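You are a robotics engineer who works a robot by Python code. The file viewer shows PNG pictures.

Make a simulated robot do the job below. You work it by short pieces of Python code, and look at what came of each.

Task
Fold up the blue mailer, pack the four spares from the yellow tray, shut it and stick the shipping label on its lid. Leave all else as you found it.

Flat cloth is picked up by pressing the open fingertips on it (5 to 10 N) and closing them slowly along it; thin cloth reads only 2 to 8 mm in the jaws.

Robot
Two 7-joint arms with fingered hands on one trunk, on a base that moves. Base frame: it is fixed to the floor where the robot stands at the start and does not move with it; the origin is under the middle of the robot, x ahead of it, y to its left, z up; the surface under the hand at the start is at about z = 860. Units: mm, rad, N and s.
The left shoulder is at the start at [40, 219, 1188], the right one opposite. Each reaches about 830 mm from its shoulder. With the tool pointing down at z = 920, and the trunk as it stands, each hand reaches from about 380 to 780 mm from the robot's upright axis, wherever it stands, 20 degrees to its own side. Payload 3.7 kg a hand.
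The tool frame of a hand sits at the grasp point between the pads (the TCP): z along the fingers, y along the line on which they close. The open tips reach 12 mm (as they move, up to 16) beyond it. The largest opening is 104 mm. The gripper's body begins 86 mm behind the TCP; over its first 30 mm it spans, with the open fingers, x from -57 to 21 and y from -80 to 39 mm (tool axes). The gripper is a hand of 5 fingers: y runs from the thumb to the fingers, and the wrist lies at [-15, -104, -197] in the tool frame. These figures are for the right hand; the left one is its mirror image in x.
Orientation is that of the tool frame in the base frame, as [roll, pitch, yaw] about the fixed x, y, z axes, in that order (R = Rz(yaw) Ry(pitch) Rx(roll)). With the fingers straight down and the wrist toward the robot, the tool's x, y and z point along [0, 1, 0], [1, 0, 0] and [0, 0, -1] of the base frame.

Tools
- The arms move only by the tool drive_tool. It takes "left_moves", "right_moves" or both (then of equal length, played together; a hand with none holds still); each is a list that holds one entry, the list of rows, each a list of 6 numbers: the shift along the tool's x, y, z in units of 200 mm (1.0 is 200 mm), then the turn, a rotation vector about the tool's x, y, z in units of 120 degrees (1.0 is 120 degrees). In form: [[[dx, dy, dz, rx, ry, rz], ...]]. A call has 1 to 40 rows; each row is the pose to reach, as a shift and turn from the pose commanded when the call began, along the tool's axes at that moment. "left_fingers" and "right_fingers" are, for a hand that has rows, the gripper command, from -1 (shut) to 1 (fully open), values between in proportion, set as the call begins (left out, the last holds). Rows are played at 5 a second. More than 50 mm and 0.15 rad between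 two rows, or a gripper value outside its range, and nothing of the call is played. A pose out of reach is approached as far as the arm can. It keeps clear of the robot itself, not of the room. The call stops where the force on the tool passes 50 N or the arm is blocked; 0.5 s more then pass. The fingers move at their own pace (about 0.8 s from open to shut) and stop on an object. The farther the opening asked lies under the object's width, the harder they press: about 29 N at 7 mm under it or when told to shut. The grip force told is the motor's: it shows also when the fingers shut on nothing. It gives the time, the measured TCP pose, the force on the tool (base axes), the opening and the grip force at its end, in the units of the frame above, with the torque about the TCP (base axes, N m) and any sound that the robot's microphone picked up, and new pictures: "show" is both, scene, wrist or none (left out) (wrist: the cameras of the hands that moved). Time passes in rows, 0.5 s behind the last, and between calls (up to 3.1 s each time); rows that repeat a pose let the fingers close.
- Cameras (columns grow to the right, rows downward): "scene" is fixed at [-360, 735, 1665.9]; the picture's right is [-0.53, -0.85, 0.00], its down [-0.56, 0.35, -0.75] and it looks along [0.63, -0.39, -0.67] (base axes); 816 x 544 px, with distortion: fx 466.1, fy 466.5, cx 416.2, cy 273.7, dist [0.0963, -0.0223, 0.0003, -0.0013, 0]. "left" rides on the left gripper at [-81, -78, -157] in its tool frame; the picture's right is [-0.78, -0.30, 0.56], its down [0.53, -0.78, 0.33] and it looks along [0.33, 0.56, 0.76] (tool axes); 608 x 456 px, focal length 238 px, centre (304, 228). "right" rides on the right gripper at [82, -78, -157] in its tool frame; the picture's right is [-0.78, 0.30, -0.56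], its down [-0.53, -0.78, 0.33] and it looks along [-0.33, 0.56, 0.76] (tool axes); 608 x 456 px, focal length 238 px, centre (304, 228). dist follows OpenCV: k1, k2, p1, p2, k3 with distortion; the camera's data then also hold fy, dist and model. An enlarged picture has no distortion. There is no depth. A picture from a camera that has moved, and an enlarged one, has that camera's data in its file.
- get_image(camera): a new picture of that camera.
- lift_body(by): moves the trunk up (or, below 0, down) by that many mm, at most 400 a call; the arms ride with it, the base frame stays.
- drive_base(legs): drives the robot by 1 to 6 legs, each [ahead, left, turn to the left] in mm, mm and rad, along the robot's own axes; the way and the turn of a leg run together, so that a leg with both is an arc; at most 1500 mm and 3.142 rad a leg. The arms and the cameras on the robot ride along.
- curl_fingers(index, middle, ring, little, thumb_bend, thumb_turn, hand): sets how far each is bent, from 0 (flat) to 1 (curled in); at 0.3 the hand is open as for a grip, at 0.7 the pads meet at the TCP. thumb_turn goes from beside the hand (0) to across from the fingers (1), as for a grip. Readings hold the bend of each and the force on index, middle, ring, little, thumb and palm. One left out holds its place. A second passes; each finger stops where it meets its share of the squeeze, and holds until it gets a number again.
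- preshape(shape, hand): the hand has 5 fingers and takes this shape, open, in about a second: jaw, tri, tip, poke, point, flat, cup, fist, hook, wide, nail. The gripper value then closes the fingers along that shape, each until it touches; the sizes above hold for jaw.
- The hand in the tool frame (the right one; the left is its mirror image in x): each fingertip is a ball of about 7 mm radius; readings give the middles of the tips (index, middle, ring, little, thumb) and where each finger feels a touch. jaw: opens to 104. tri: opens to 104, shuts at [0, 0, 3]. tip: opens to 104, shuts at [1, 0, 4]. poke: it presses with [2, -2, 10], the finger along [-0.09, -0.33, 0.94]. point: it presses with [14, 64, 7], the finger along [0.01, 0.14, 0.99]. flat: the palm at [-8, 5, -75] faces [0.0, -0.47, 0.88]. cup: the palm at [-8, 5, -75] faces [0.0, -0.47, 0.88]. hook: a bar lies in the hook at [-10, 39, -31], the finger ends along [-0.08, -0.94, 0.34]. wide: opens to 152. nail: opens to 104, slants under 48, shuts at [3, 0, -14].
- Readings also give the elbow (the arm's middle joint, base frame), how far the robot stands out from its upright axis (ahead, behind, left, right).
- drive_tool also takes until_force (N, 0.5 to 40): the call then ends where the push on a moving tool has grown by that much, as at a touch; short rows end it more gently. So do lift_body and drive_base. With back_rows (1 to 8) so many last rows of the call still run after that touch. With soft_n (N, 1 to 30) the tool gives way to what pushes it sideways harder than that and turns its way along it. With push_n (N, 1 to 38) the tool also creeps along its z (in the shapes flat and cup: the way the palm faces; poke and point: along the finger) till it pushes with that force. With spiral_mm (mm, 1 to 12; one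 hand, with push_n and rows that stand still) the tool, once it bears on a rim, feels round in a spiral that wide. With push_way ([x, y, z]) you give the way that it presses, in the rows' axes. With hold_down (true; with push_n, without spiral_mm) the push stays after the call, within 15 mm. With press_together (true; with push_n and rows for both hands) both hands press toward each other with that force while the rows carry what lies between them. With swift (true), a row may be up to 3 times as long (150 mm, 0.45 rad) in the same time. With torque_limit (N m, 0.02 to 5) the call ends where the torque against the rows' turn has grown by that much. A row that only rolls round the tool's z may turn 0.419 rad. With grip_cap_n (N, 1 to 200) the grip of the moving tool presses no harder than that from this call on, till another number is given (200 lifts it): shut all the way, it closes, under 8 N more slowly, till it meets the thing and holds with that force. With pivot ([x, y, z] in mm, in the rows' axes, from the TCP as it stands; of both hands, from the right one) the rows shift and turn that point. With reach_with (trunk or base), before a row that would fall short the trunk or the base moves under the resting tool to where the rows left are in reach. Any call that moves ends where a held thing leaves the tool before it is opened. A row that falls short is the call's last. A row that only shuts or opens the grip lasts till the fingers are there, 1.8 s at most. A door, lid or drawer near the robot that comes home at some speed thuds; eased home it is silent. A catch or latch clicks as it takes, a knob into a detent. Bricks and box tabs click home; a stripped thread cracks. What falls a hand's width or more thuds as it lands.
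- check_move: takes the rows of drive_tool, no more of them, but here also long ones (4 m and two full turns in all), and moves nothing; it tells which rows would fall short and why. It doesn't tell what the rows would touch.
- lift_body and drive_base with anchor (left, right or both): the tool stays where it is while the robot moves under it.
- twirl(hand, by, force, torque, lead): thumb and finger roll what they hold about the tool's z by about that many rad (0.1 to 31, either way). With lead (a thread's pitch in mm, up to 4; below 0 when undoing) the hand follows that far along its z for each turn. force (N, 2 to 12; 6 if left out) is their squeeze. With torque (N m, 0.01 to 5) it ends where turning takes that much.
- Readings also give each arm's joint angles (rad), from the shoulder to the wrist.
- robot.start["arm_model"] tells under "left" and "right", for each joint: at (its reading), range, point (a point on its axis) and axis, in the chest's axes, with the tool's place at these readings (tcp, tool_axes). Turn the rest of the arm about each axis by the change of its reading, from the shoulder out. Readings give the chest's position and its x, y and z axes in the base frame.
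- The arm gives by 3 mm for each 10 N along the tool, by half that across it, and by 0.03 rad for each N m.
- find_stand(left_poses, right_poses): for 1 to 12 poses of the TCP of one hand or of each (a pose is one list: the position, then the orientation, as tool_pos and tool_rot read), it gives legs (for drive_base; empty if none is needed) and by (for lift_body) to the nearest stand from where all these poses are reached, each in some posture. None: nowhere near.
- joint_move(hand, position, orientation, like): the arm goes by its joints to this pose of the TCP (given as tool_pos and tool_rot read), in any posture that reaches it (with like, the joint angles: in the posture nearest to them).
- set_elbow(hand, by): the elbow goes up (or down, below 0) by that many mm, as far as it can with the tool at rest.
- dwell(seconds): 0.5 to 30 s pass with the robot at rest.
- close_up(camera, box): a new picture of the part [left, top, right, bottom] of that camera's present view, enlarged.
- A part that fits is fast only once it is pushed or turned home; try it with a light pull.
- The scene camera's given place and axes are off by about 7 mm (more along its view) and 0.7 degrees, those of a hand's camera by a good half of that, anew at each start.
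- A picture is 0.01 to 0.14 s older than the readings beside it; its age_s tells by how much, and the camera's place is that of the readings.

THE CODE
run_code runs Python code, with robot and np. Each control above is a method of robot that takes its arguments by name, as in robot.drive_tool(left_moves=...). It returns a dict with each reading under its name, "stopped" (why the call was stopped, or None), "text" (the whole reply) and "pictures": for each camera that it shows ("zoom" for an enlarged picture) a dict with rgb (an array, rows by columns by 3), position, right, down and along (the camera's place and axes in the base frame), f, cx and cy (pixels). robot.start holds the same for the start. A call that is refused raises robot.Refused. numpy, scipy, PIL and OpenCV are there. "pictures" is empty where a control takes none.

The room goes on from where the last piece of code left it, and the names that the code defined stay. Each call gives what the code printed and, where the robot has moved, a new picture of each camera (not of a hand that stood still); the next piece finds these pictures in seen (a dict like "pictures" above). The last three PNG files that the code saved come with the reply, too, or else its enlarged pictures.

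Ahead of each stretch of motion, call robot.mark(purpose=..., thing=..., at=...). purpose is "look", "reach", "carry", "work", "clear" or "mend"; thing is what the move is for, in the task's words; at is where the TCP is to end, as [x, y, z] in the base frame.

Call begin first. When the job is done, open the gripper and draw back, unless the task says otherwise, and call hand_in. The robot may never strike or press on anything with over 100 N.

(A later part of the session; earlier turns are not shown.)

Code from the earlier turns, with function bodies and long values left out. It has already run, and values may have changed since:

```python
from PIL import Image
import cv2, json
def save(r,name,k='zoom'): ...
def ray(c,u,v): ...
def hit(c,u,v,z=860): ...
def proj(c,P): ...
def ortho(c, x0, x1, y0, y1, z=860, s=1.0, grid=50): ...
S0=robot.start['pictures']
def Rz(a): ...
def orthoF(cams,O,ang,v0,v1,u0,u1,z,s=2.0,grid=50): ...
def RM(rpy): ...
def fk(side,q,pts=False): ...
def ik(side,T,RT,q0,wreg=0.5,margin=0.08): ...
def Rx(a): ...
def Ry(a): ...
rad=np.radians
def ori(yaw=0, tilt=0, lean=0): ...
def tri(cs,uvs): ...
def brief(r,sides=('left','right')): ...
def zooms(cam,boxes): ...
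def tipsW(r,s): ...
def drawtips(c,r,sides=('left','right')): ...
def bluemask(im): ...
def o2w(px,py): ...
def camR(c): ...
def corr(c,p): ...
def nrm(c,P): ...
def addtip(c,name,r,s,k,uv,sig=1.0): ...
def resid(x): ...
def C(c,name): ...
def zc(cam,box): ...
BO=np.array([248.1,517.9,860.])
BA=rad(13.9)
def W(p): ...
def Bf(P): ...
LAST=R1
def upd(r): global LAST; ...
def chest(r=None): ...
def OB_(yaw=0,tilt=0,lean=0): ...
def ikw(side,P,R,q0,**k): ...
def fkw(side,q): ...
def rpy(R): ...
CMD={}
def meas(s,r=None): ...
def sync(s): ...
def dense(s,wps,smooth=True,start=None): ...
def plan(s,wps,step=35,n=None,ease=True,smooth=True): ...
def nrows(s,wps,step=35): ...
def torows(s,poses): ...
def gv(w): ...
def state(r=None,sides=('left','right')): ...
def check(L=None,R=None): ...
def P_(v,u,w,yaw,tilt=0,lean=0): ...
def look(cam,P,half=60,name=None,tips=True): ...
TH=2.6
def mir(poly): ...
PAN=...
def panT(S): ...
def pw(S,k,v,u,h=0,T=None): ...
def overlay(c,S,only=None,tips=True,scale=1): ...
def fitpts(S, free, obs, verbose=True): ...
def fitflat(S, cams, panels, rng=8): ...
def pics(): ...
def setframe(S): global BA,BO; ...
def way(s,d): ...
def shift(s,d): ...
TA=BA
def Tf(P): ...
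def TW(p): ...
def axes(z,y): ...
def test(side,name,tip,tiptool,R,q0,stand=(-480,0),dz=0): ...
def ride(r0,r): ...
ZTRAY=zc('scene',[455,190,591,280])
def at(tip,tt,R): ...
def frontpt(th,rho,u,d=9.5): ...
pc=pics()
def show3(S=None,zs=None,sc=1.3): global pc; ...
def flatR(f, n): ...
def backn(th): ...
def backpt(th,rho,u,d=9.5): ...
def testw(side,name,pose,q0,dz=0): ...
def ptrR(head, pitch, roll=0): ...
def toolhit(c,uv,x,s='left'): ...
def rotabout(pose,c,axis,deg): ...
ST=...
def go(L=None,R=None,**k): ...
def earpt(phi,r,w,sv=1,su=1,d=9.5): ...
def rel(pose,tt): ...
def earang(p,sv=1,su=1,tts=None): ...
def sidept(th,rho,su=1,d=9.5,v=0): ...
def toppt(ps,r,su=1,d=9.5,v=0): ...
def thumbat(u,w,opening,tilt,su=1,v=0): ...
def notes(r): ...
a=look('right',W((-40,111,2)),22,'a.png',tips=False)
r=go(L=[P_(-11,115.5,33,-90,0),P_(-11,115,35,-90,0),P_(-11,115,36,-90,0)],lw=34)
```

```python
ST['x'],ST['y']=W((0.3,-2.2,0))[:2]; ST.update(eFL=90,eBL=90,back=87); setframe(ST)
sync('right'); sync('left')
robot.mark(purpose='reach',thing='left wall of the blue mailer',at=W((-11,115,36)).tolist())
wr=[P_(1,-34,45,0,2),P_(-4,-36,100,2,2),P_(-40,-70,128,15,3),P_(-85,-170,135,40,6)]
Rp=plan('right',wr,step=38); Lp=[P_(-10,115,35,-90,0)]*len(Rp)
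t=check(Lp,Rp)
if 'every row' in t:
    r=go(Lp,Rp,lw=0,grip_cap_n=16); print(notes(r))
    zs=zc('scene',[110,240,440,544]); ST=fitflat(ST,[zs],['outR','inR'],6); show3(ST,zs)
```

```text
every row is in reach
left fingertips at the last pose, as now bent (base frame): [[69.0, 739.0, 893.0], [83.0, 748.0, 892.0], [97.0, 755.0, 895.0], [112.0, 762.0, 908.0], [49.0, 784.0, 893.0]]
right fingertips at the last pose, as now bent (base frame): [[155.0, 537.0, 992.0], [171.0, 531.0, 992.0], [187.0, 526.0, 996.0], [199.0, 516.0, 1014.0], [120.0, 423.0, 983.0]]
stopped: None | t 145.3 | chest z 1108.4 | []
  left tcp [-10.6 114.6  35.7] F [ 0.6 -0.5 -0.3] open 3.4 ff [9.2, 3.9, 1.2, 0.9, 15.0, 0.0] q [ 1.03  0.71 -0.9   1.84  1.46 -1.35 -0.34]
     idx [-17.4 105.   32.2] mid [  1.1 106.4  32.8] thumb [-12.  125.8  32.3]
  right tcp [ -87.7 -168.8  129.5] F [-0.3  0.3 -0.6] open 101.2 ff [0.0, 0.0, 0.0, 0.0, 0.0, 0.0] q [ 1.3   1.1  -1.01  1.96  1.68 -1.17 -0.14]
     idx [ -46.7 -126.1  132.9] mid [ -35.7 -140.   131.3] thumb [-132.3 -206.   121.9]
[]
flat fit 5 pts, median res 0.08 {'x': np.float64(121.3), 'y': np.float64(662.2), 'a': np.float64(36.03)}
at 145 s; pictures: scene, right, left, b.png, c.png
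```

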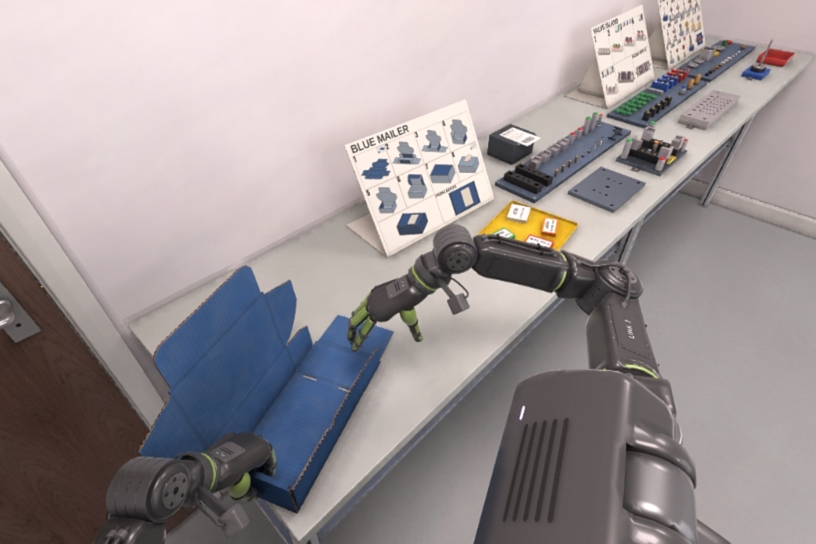

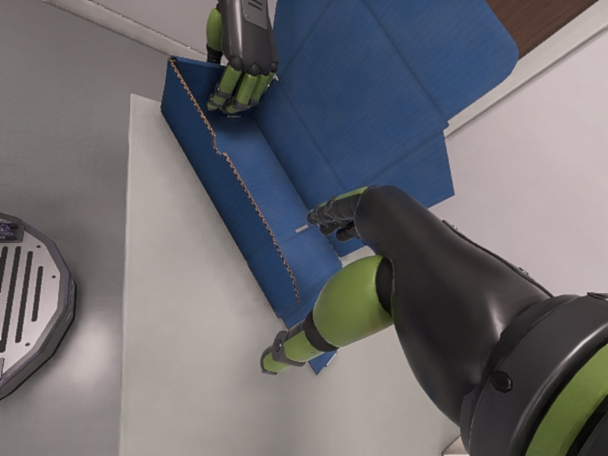

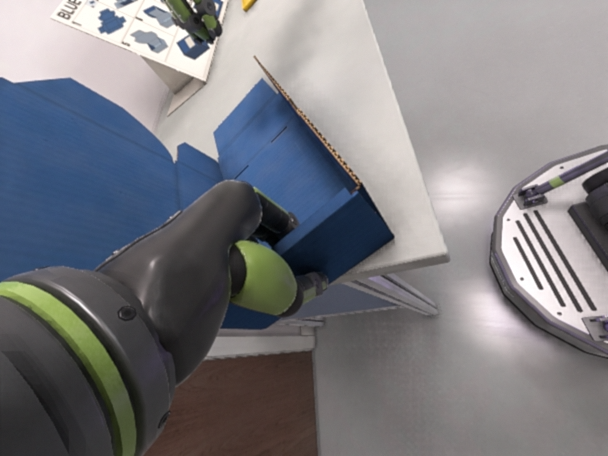

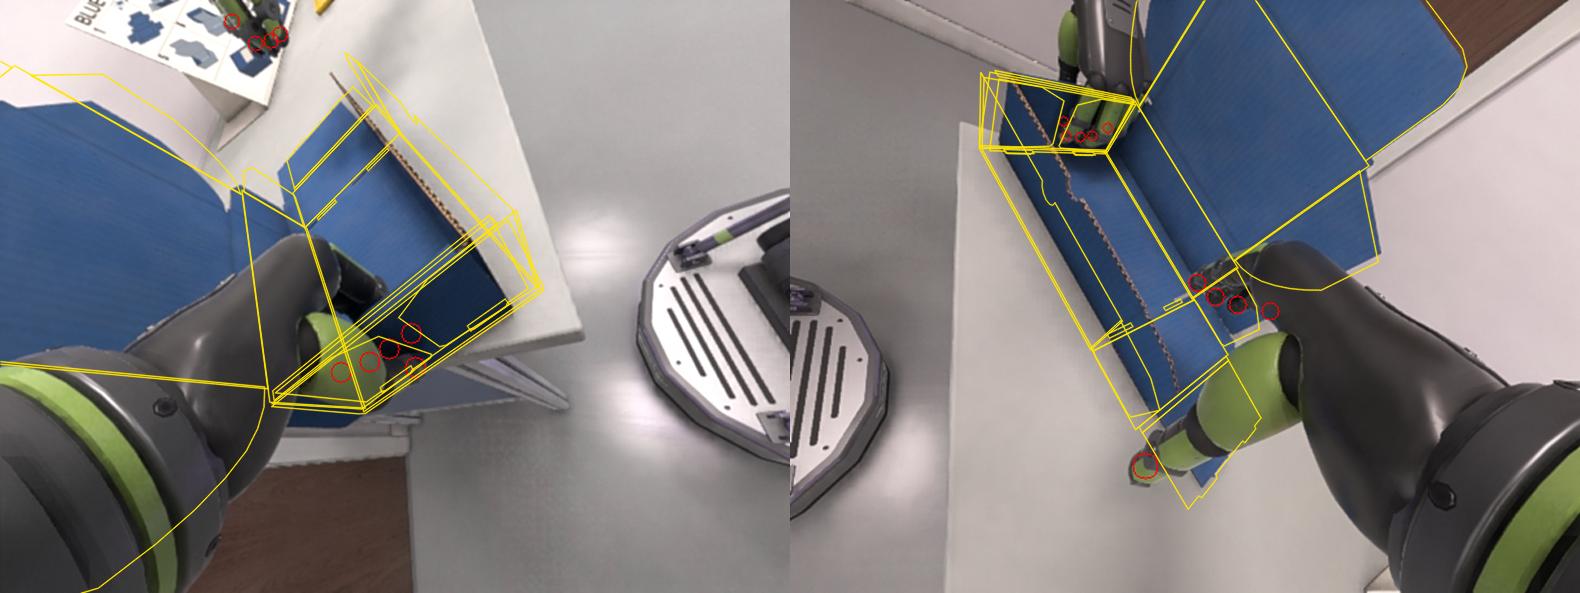

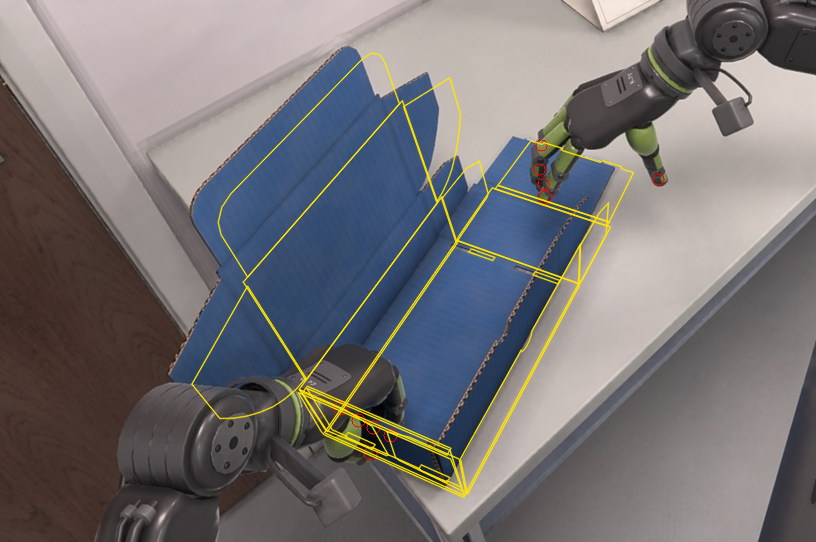

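```python
def silh(c,S,ss=2):
    H,Wd=c['rgb'].shape[:2]; m=np.zeros((H*ss,Wd*ss),np.uint8); T=panT(S)
    for k,(_,_,_,poly) in PAN.items():
        R,t=T[k]; poly=np.array(poly); faces=[]
        for h in (-TH/2,TH/2):
            Q=np.c_[poly,np.full(len(poly),h)]@R.T+t
            d=(Q-c['position'])@c['along']
            if d.min()<15:
                out=[]
                for i in range(len(Q)):
                    j=(i+1)%len(Q)
                    if d[i]>=15: out.append(Q[i])
                    if (d[i]>=15)!=(d[j]>=15): out.append(Q[i]+(Q[j]-Q[i])*(15-d[i])/(d[j]-d[i]))
                if len(out)<3: continue
                Q=np.array(out)
            uv=np.clip(((proj(c,Q)+.5)*ss-.5),-20000,20000)
            cv2.fillPoly(m,[np.round(uv*16).astype(np.int32)],255,cv2.LINE_8,4)
    return m
def border(c):
    f=cv2.GaussianBlur(c['rgb'],(3,3),0).astype(np.float32); bl=(f[...,2]-f[...,0])/(f[...,2]+f[...,0]+1)
    B=((bl>.14)&(f[...,2]>f[...,1]*1.1)&(f[...,2]>25)).astype(np.uint8); B=cv2.morphologyEx(B,cv2.MORPH_OPEN,np.ones((5,5),np.uint8))
    G=((bl<.05)&(f.min(-1)>135)&(f.max(-1)-f.min(-1)<45)).astype(np.uint8); G=cv2.morphologyEx(G,cv2.MORPH_OPEN,np.ones((5,5),np.uint8))
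    n,lab,stt,_=cv2.connectedComponentsWithStats(B); B=np.isin(lab,[i for i in range(1,n) if stt[i,4]>1500]).astype(np.uint8)
    k=np.ones((3,3),np.uint8); E=(cv2.dilate(G,k,iterations=1)>0)&(G==0)&(cv2.dilate(B,k,iterations=3)>0)
    y,x=np.nonzero(E); return np.c_[x,y][::3]
def fitsil(S,cams,free,verbose=True):
    Bs=[border(c) for c in cams]; sc=[np.linalg.norm(np.array([S['x'],S['y'],900])-c['position'])/c['f'] for c in cams]
    def f(x):
        s=dict(S); s.update(zip(free,x)); o=[]
        for c,b,k in zip(cams,Bs,sc):
            m=silh(c,s); D=cv2.distanceTransform(255-m,cv2.DIST_L2,3)-cv2.distanceTransform(m,cv2.DIST_L2,3)
            o.append(D[b[:,1]*2,b[:,0]*2]/2*k)
        return np.concatenate(o)
    x=np.array([S[k] for k in free],float); st_=np.array([1.5 if k in 'xyz' else (.6 if k=='a' else 1.5) for k in free]); x0=x.copy()
    for it,sg in enumerate((15,10,6,4,2.5,1.5,1.2,1.2)):
        r0=f(x); J=np.array([(f(x+np.eye(len(x))[i]*st_[i])-f(x-np.eye(len(x))[i]*st_[i]))/(2*st_[i]) for i in range(len(x))]).T
        w=1/(1+(r0/sg)**2)**2
        x=x-np.linalg.solve(J.T@(J*w[:,None])+np.eye(len(x))*.3,J.T@(w*r0))
    r0=f(x); s=dict(S); s.update(zip(free,map(float,x)))
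    if verbose: print('fit',{k:round(s[k],1) for k in free},'n',len(r0),'inliers',round(float(np.mean(abs(r0)<1.5)),2))
    return s
s0=dict(ST); s0.update(x=W((12,0,0))[0],y=W((12,0,0))[1],a=36,front=90,back=86)
ST=fitsil(s0,[zs,pc['left'],pc['right']],['x','y','a','front','back','lid']); show3(ST,zs); print(Tf([ST['x'],ST['y'],860]))
for uv in [(601,315),(708,205),(315,543)]: print('leg foot',np.round(Tf(hit(C(S0['scene'],'scene'),*uv,0))))
```

```text
fit {'x': 137.6, 'y': 678.4, 'a': 36.4, 'front': 86.4, 'back': 85.7, 'lid': 0.9} n 616 inliers 0.83
[-68.68403636 182.31941252   0.        ]
leg foot [ -110. -1370.  -860.]
leg foot [ -123. -2655.  -860.]
leg foot [  80.  171. -860.]
at 145 s; pictures: b.png, c.png
```

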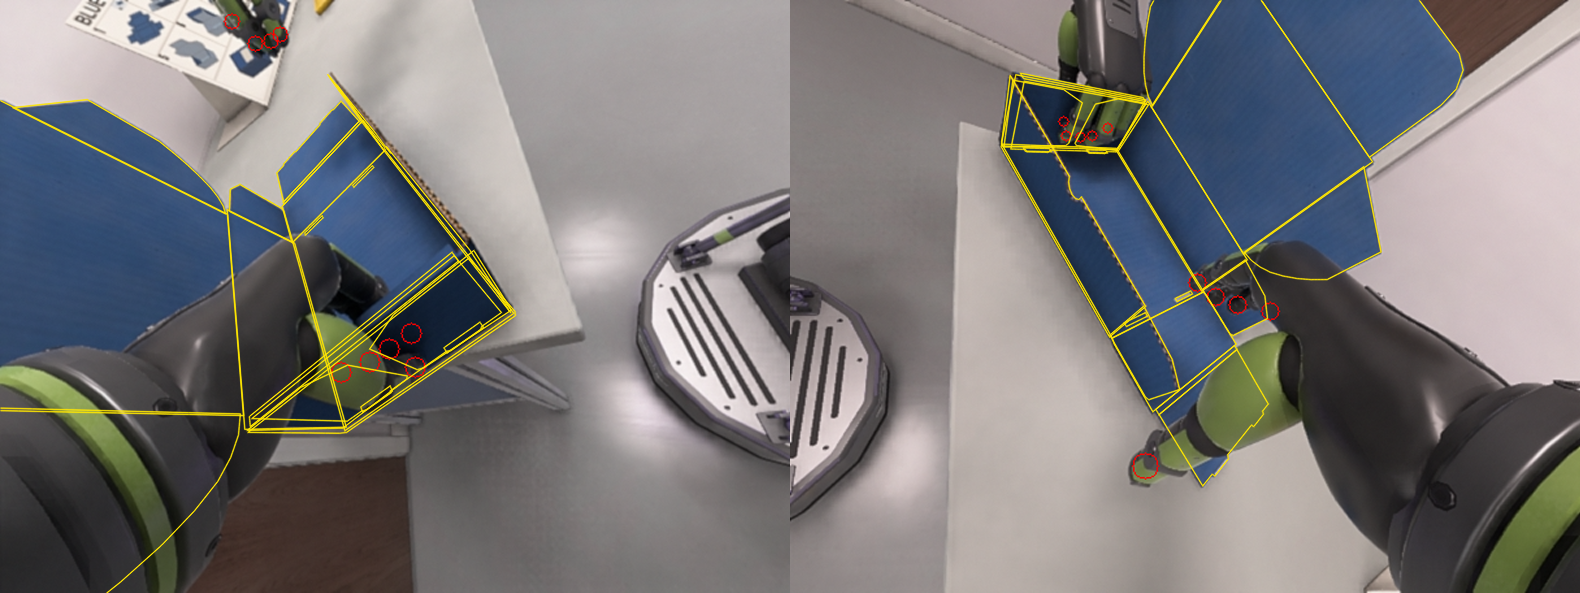

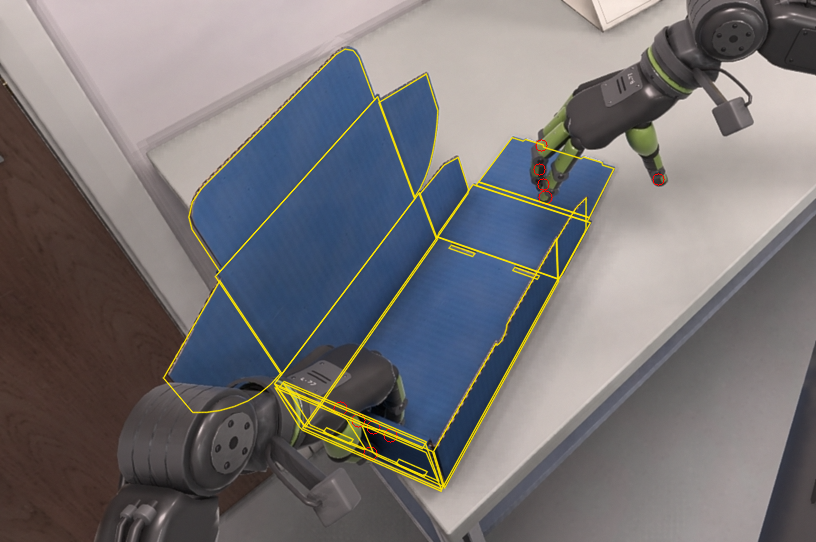

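```python
setframe(ST)
def basemove(target,hd):
    x,y,h=LAST['robot x, y, heading']; phi=hd-h
    d=Rz(-h-phi/2)@(np.array([target[0]-x,target[1]-y,0]))/np.sinc(phi/2/np.pi)
    return [float(d[0]),float(d[1]),float(phi)]
def drive(legs,**k):
    r0=LAST; r=upd(robot.drive_base(legs=legs,**k)); f,Rr=ride(r0,r)
    for s in CMD: CMD[s]=(f(CMD[s][0]),Rr@CMD[s][1])
    return r,f,Rr
def moved(S,f,Rr):
    s=dict(S); s['x'],s['y']=f([S['x'],S['y'],0])[:2]; s['a']+=np.degrees(np.arctan2(Rr[1,0],Rr[0,0])); return s
def zbox(S,half=330,w=90,v=20,u=0): return look('scene',pw(S,'base',v,u,w),half)
sync('right')
robot.mark(purpose='carry',thing='blue mailer',at=(TW((-155,-130,36))+Rz(TA-rad(18))@np.array([-10,115,0])).tolist())
leg=basemove(TW((-643,-87,0)),TA-rad(5)); print(leg)
r,f,Rr=drive([leg]); print(notes(r))
pc=pics(); s0=moved(ST,f,Rr); zs=zbox(s0)
ST=fitsil(s0,[zs,pc['left'],pc['right']],['x','y','a']); setframe(ST); state(); show3(ST,zs); print(Tf(BO),np.degrees(BA-TA),Tf([*r['robot x, y, heading'][:2],0]),np.degrees(r['robot x, y, heading'][2]-TA))
```

```text
[-59.20679867888217, -260.74181738970134, -0.11366569657250469]
[]
fit {'x': 148.4, 'y': 354.2, 'a': 31.0} n 631 inliers 0.75
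stopped: None | t 147.7 | chest z 1109.3 | []
  left tcp [-11.2 113.8  36.3] F [-0.2  0.1  0.6] open 4.0 ff [10.3, 3.8, 1.0, 0.5, 15.6, 0.0] q [ 1.03  0.71 -0.9   1.84  1.46 -1.35 -0.34]
     idx [-19.4 106.2  31.7] mid [ -1.4 105.2  33.2] thumb [-11.2 125.1  32.9]
  right tcp [-120.5 -159.8  128.5] F [-0.4  0.9  0.1] open 101.2 ff [0.0, 0.1, 0.0, 0.1, 0.0, 0.0] q [ 1.3   1.1  -1.01  1.96  1.68 -1.17 -0.14]
     idx [ -74.7 -122.3  132. ] mid [ -65.5 -137.4  130.5] thumb [-169.2 -191.4  120.7]
[-136.10897572 -134.92992798    0.        ] 17.081279800615707 [-641.1533877   -88.15856985 -860.        ] -5.305633073037653
at 148 s; pictures: scene, right, left, b.png, c.png
```

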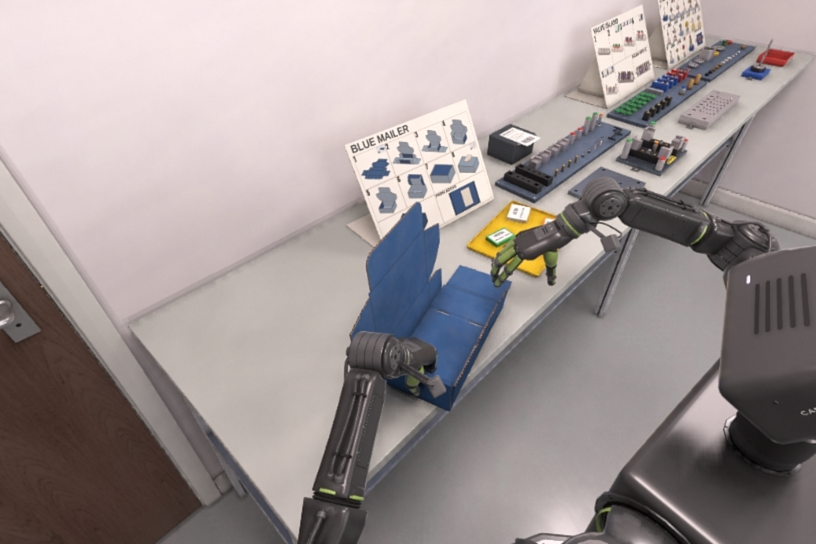

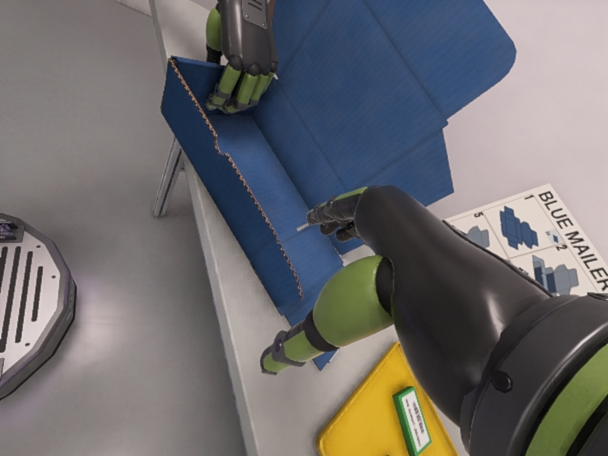

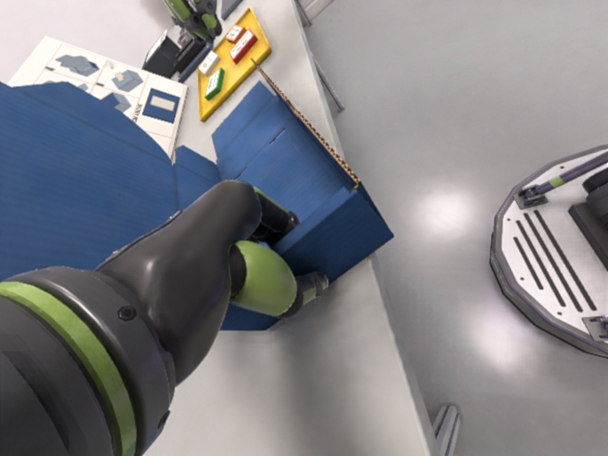

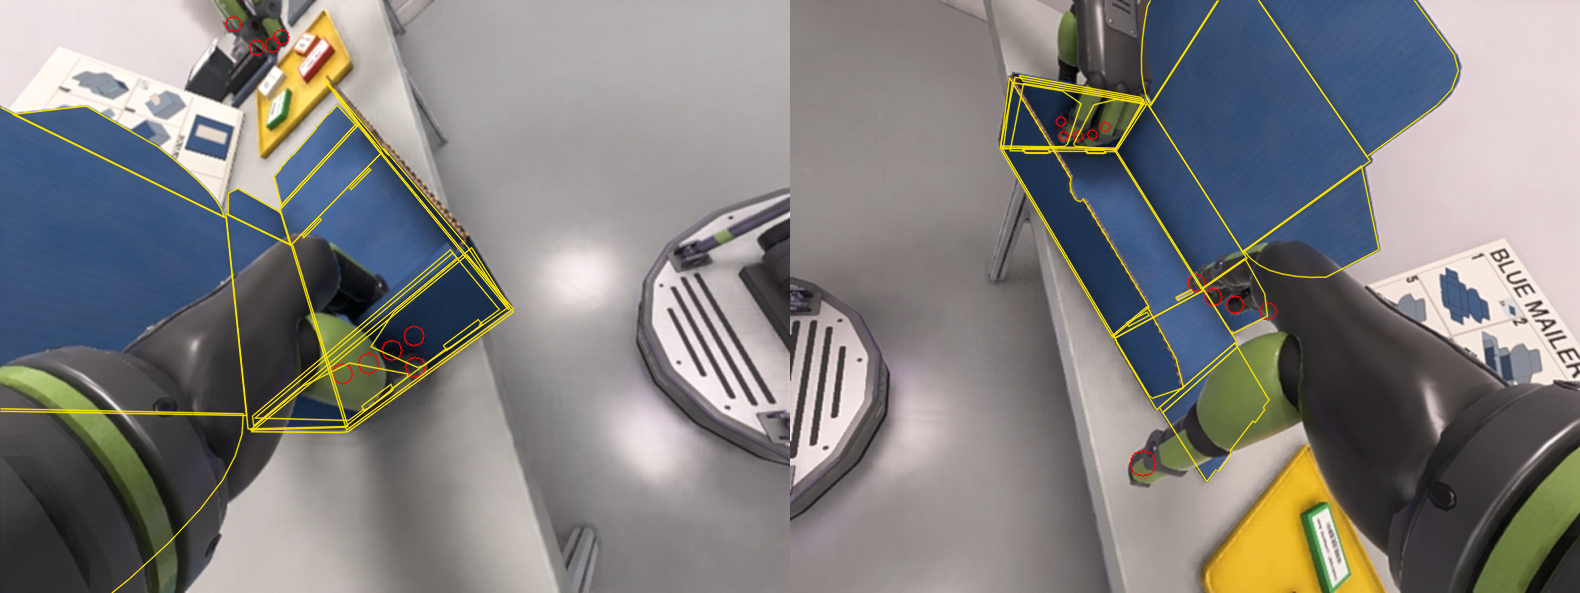

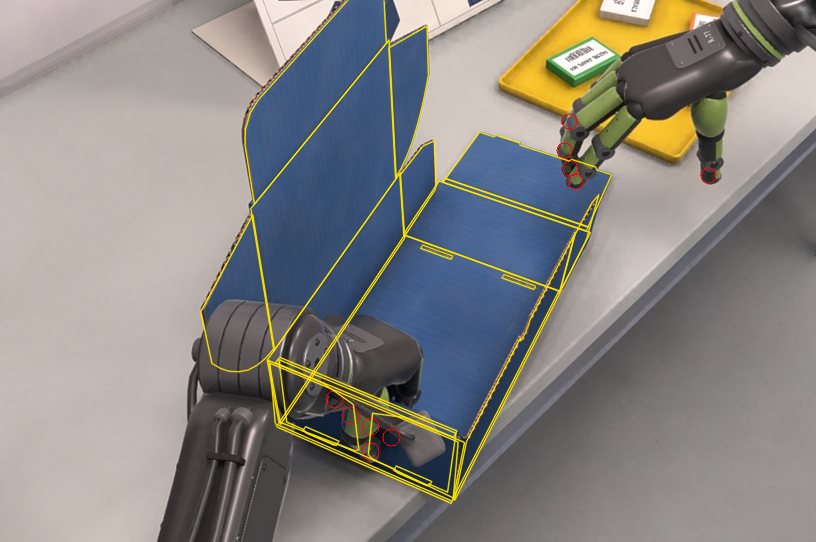

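```python
for nm,uv in dict(left=(78,333),front=(497,512),right=(738,205),back=(345,66)).items(): print('tray',nm,np.round(Tf(hit(ZTRAY,*uv,872))))
sync('left')
def carrybox(s,S0_,tgtO,tgtA,n):
    P,R=CMD[s]; O0=np.array([S0_['x'],S0_['y'],860.]); A0=rad(S0_['a']); out=[]
    for i in range(1,n+1):
        x=i/n; x=0.5*x+0.5*(3*x*x-2*x**3); Q=Rz((tgtA-A0)*x); O=O0+(tgtO-O0)*x
        out.append((O+Q@(P-O0),Q@R))
    return out
S1_=dict(ST); tO=TW((-153,-130,0)); tA=TA-rad(21)
Lp=carrybox('left',ST,tO,tA,12)
S1_.update(x=tO[0],y=tO[1],a=np.degrees(tA)+1); setframe(S1_)
Rp=plan('right',[P_(-30,-275,120,80,10),P_(20,-325,85,92,10)],n=12)
t=check(Lp,Rp)
if 'every row' in t:
    robot.mark(purpose='carry',thing='blue mailer, right panel over the table edge',at=Lp[-1][0].tolist())
    r=go(Lp,Rp); print(notes(r))
    pc=pics(); zs=zbox(S1_)
    ST=fitsil(S1_,[zs,pc['left'],pc['right']],['x','y','a']); setframe(ST); show3(ST,zs); print(Tf(BO),np.degrees(BA-TA))
```

```text
tray left [  44. -455.   12.]
tray front [-157. -483.   12.]
tray right [-120. -746.   12.]
tray back [  83. -714.   12.]
every row is in reach
left fingertips at the last pose, as now bent (base frame): [[125.0, 463.0, 892.0], [143.0, 461.0, 893.0], [159.0, 458.0, 896.0], [173.0, 456.0, 908.0], [135.0, 481.0, 893.0]]
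right fingertips at the last pose, as now bent (base frame): [[113.0, 91.0, 952.0], [130.0, 91.0, 951.0], [147.0, 90.0, 955.0], [161.0, 82.0, 974.0], [111.0, -25.0, 933.0]]
stopped: None | t 150.7 | chest z 1109.3 | []
  left tcp [-10.1 114.4  36.7] F [-0.5  0.8  0.6] open 3.2 ff [9.6, 4.2, 0.9, 0.0, 14.6, 0.0] q [ 1.21  0.46 -0.92  1.21  1.72 -1.7  -1.24]
     idx [-16.3 106.1  32.8] mid [ -0.5 105.7  33.5] thumb [ -8.8 125.7  33.7]
  right tcp [  18.3 -322.3   84.2] F [ 0.1 -0.9  0.6] open 101.2 ff [0.0, 0.0, 0.1, 0.0, 0.0, 0.0] q [ 1.06  1.32 -0.92  1.68  2.18 -1.31 -1.07]
     idx [   9.5 -264.2   92.2] mid [  27.2 -263.9   90.7] thumb [  20.7 -379.5   72. ]
[]
fit {'x': 135.6, 'y': 355.3, 'a': -4.8} n 560 inliers 0.64
[-148.30309868 -130.80444761    0.        ] -18.663051397426475
at 151 s; pictures: scene, right, left, b.png, c.png
```

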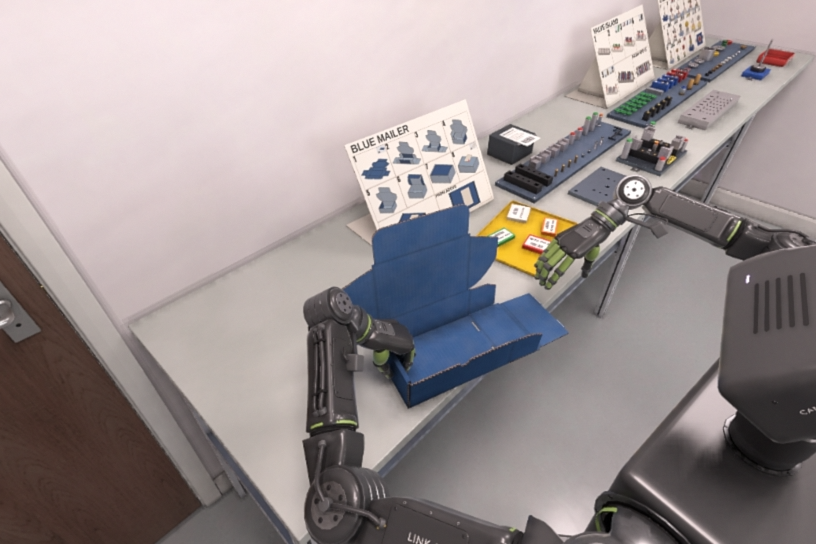

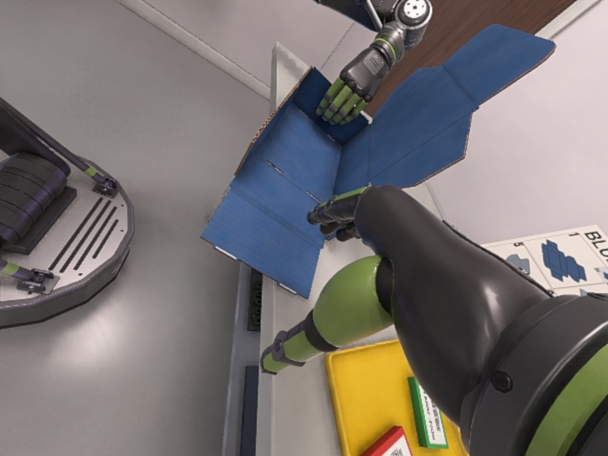

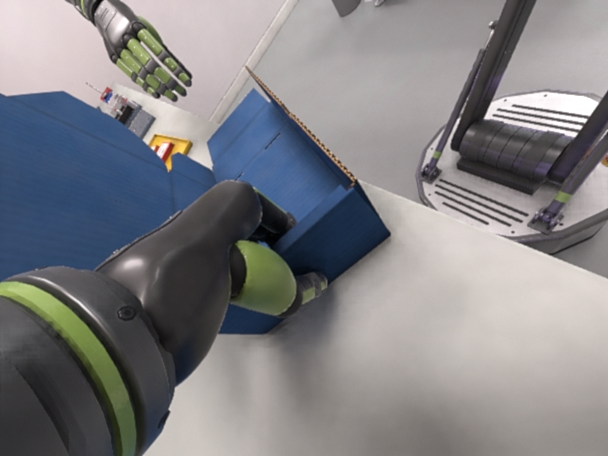

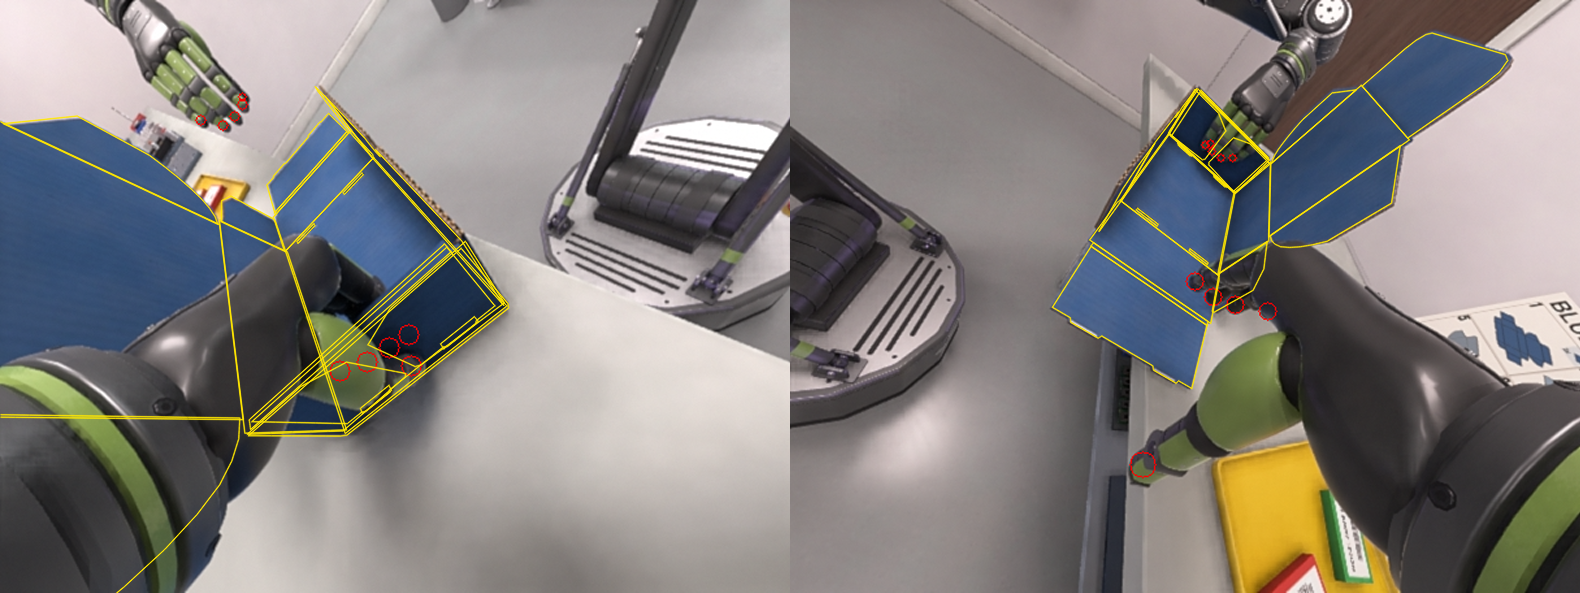

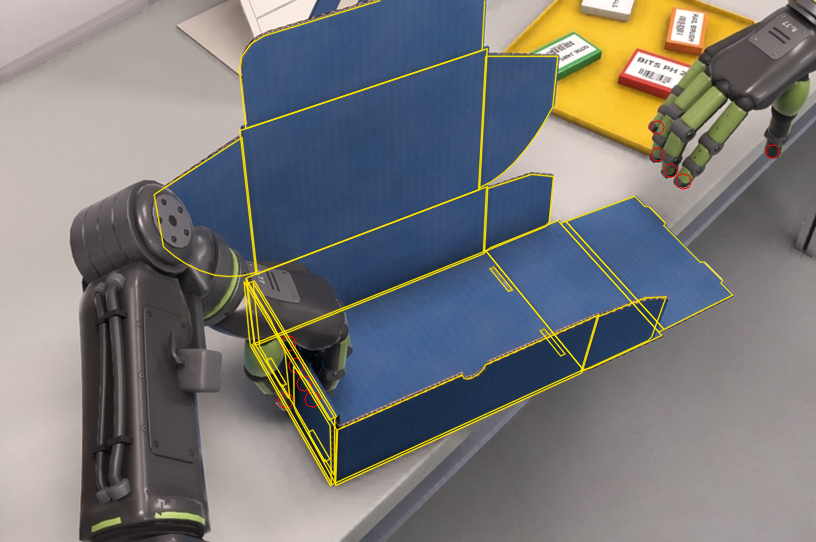

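```python
ST=fitsil(ST,[zs,pc['right']],['x','y','a','front','back','lid']); setframe(ST); sync('left'); sync('right')
TIr=np.array([12,96.2,-25.]); TMr=np.array([-10.8,107,-20.5])
robot.mark(purpose='reach',thing='hold the blue mailer floor down',at=W((-3,35,12)).tolist())
r=upd(robot.curl_fingers(hand='right',index=0.0,middle=0.0,ring=0.9,little=0.9,thumb_bend=0.65))
wl=[P_(-10,114,50,-93),P_(-10,110,100,-88),P_(-10,80,116,-55),P_(-8,42,108,-12),P_(-4,35,70,0,1),P_(-3,35,18,0,1)]
wr=[at((60,-225,75),TIr,ptrR(97,25)),at((104,-208,54),TIr,ptrR(100,26)),at((106,-176,50),TIr,ptrR(101,27))]
n=nrows('left',wl,40); Lp=plan('left',wl,n=n); Rp=plan('right',wr,n=n); print(n)
t=check(Lp,Rp)
if 'every row' in t:
    r=go(Lp,Rp,lw=104,grip_cap_n=200); print(notes(r),r['right_fingertips'],r['right_shape'])
    pc=pics(); zs=zbox(ST); ST=fitsil(ST,[zs,pc['right']],['x','y','a','front','back','lid']); show3(ST,zs)
```

```text
fit {'x': 135.5, 'y': 355.4, 'a': -4.9, 'front': 85.4, 'back': 85.3, 'lid': 1.5} n 441 inliers 0.69
21
every row is in reach
left fingertips at the last pose, as now bent (base frame): [[145.0, 385.0, 873.0], [144.0, 401.0, 874.0], [145.0, 418.0, 877.0], [144.0, 432.0, 889.0], [125.0, 392.0, 874.0]]
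right fingertips at the last pose, as now bent (base frame): [[232.0, 148.0, 889.0], [249.0, 169.0, 894.0], [276.0, 108.0, 881.0], [293.0, 110.0, 894.0], [244.0, 61.0, 879.0]]
stopped: None | t 156.8 | chest z 1110.2 | []
  left tcp [-3.  35.  16.8] F [ 0.6 -0.4  0.6] open 97.1 ff [0.0, 0.0, 0.1, 0.0, 0.1, 0.0] q [ 1.13  0.46 -1.17  1.91  0.67 -1.53  1.  ]
     idx [54.1 29.  14.9] mid [55.5 45.9 13.7] thumb [-61.7  35.6  13.7]
  right tcp [ 135.5 -267.8   22.1] F [-0.2 -0.5  0.7] open 102.2 ff [0.0, 0.1, 0.0, 0.1, 0.0, 0.0] q [ 1.3   0.72 -1.06  0.91  1.86 -1.57 -1.37]
     idx [ 104.4 -174.6   49.9] mid [ 125.4 -161.4   43.7] thumb [ 132.5 -285.3   18.1]
[] [[12.4, 97.9, -26.1], [-10.7, 106.6, -19.9], [-24.8, -16.9, -42.9], [-34.0, -14.8, -48.9], [6.3, -16.7, 3.8]] fingers
fit {'x': 141.1, 'y': 355.9, 'a': -3.4, 'front': 85.4, 'back': 87.8, 'lid': -2.1} n 367 inliers 0.66
at 159 s; pictures: scene, right, left, b.png, c.png
```

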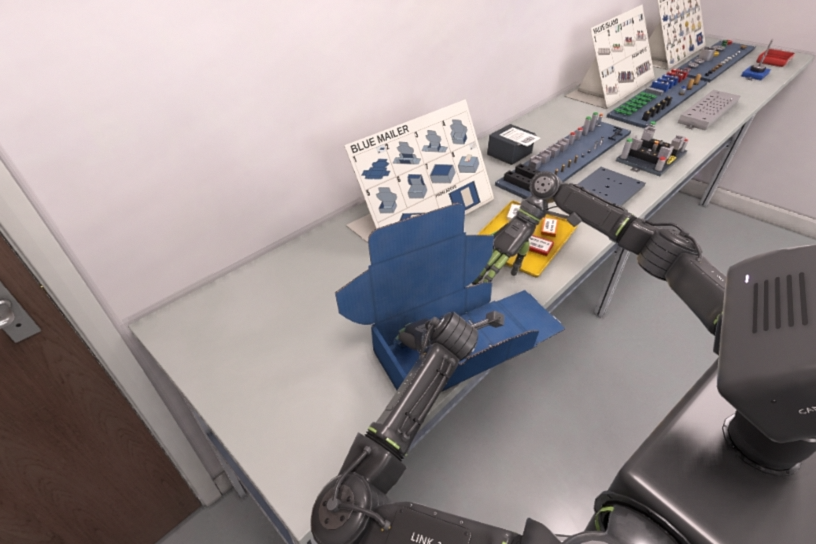

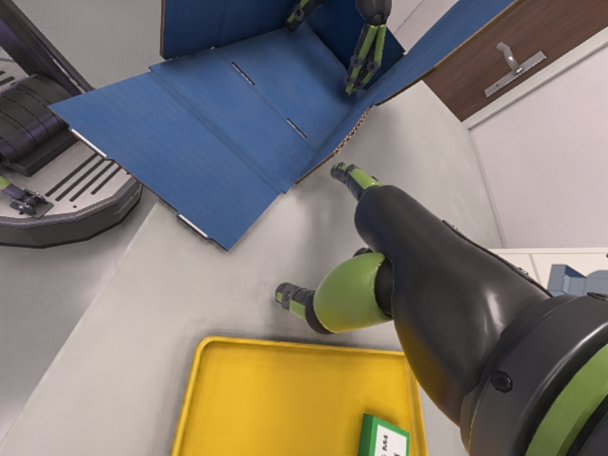

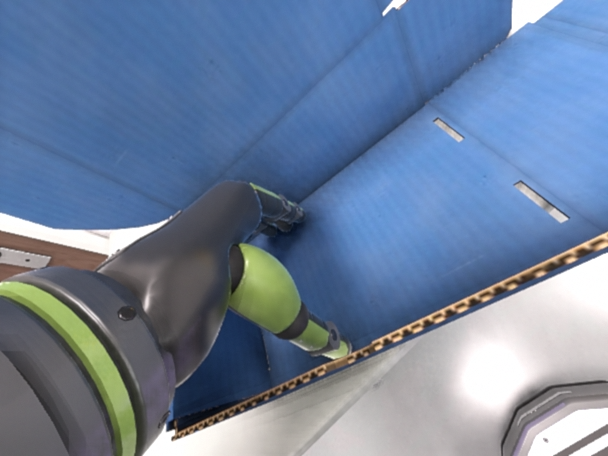

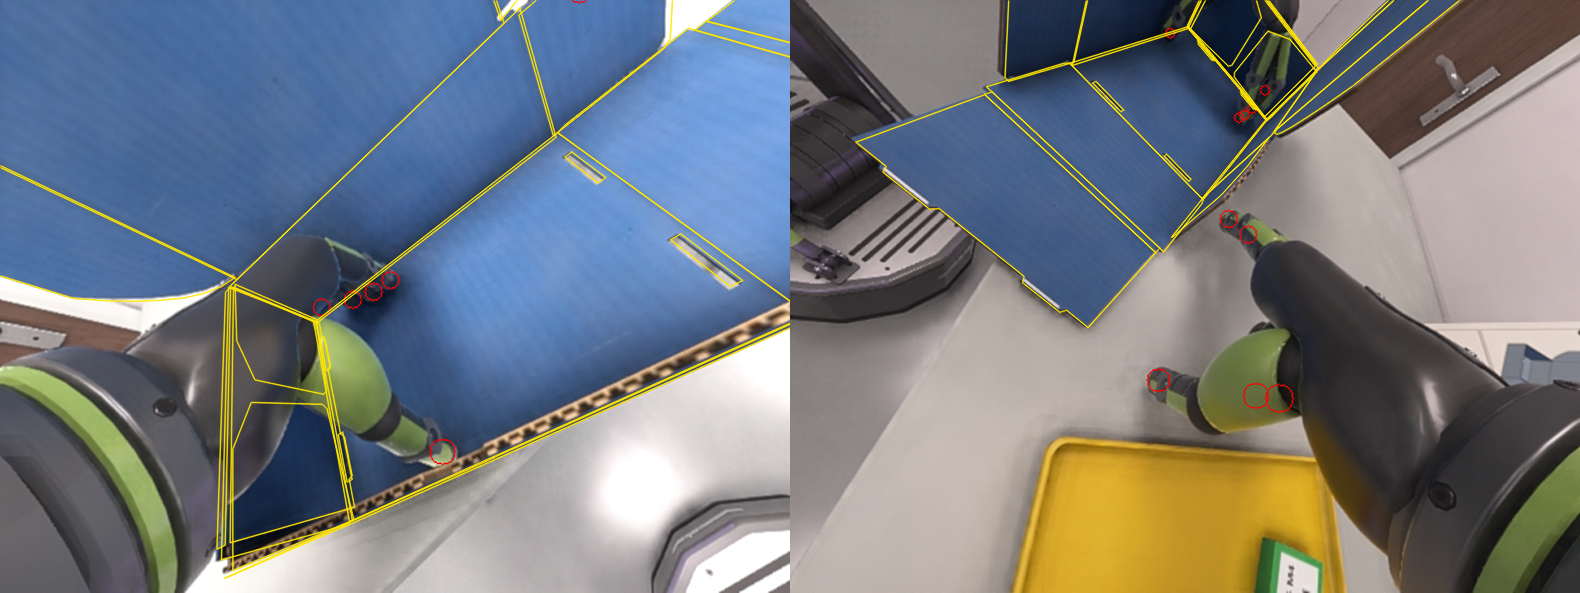

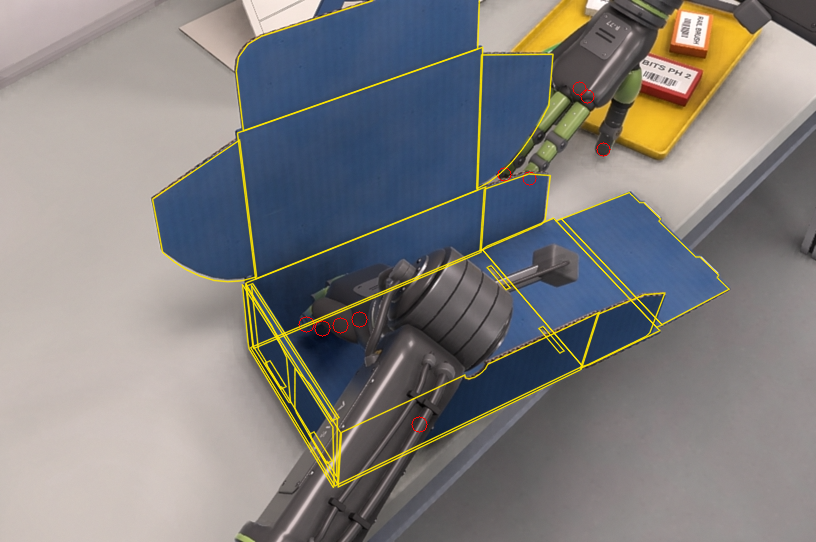

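```python
setframe(ST); sync('left'); sync('right')
robot.mark(purpose='work',thing='hold the blue mailer floor down',at=W((-4,35,12)).tolist())
r=go(L=[P_(-5,35,15,0,1),P_(-4,35,13,0,1.2)]+[P_(-4,35,12,0,1.2)]*3,push_n=20,hold_down=True)
pc=pics(); zs=zbox(ST); ST=fitsil(ST,[zs,pc['right']],['x','y','a']); setframe(ST)
TIr=np.array([12.2,97,-25.5])
wr=[at(earpt(-5,57,48,1,-1),TIr,ptrR(102,27)),at(earpt(20,58,47,1,-1),TIr,ptrR(98,28)),at(earpt(45,60,47,1,-1),TIr,ptrR(90,29)),at(earpt(70,47,44,1,-1),TMr,ptrR(83,30)),at(earpt(92,48,44,1,-1),TMr,ptrR(76,30)),at(earpt(112,49,44,1,-1),TMr,ptrR(69,30)),at(earpt(128,50,44,1,-1),TMr,ptrR(63,30))]
Rp=plan('right',wr,step=22); t=check(R=Rp)
if 'every row' in t:
    robot.mark(purpose='work',thing='fold in the right back ear of the blue mailer',at=wr[-1][0].tolist())
    r=go(R=Rp+Rp[-1:]); print(r['right_fingertips'])
    ST.update(eBR=132); show3(ST,zbox(ST,200,40,0,-80))
```

```text
stopped: None | t 160.8 | chest z 1109.5 | []
  left tcp [-4.5 34.9 13.4] F [-6.6 -0.1 22. ] open 97.5 ff [0.1, 12.6, 0.1, 0.0, 8.6, 0.0] q [ 1.11  0.46 -1.17  1.89  0.62 -1.51  1.02]
     idx [52.6 29.  13. ] mid [52.4 45.7 12.2] thumb [-64.9  36.4   9.8]
  right tcp [ 122.  -271.7   22.4] F [-0.3  0.3 -0.1] open 100.6 ff [0.1, 0.0, 0.0, 0.0, 0.0, 0.0] q [ 1.3   0.71 -1.06  0.9   1.86 -1.58 -1.37]
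     idx [  94.6 -179.3   49.2] mid [ 114.6 -165.2   44.1] thumb [ 118.6 -289.2   18.3]
fit {'x': 141.7, 'y': 355.7, 'a': -3.5} n 402 inliers 0.65
every row is in reach
right fingertips at the last pose, as now bent (base frame): [[143.0, 266.0, 910.0], [168.0, 262.0, 905.0], [117.0, 151.0, 932.0], [126.0, 147.0, 938.0], [91.0, 165.0, 885.0]]
stopped: None | t 165.3 | chest z 1112.1 | []
  left tcp [-1.4 34.3 11.7] F [ 0.5  0.3 21. ] open 94.5 ff [0.1, 9.4, 0.0, 0.1, 10.5, 0.1] q [ 1.11  0.46 -1.17  1.88  0.63 -1.5   1.02]
     idx [55.7 28.4 11. ] mid [57.  45.2  9.9] thumb [-62.5  34.5   9.1]
  right tcp [ -28.3 -181.2   27.6] F [-1.2 -0.2 -1.4] open 101.0 ff [0.0, 1.7, 0.0, 0.0, 0.1, 0.0] q [ 1.16  1.04 -1.15  2.05  1.37 -1.11  0.08]
     idx [  5.6 -90.2  49.6] mid [ 40.4 -91.4  47.5] thumb [ -41.5 -193.3   24.4]
[[11.1, 95.7, -25.1], [-20.5, 110.4, -23.6], [-24.8, -16.9, -42.9], [-34.0, -14.8, -48.9], [6.3, -16.7, 3.8]]
at 166 s; pictures: scene, right, left, b.png, c.png
```

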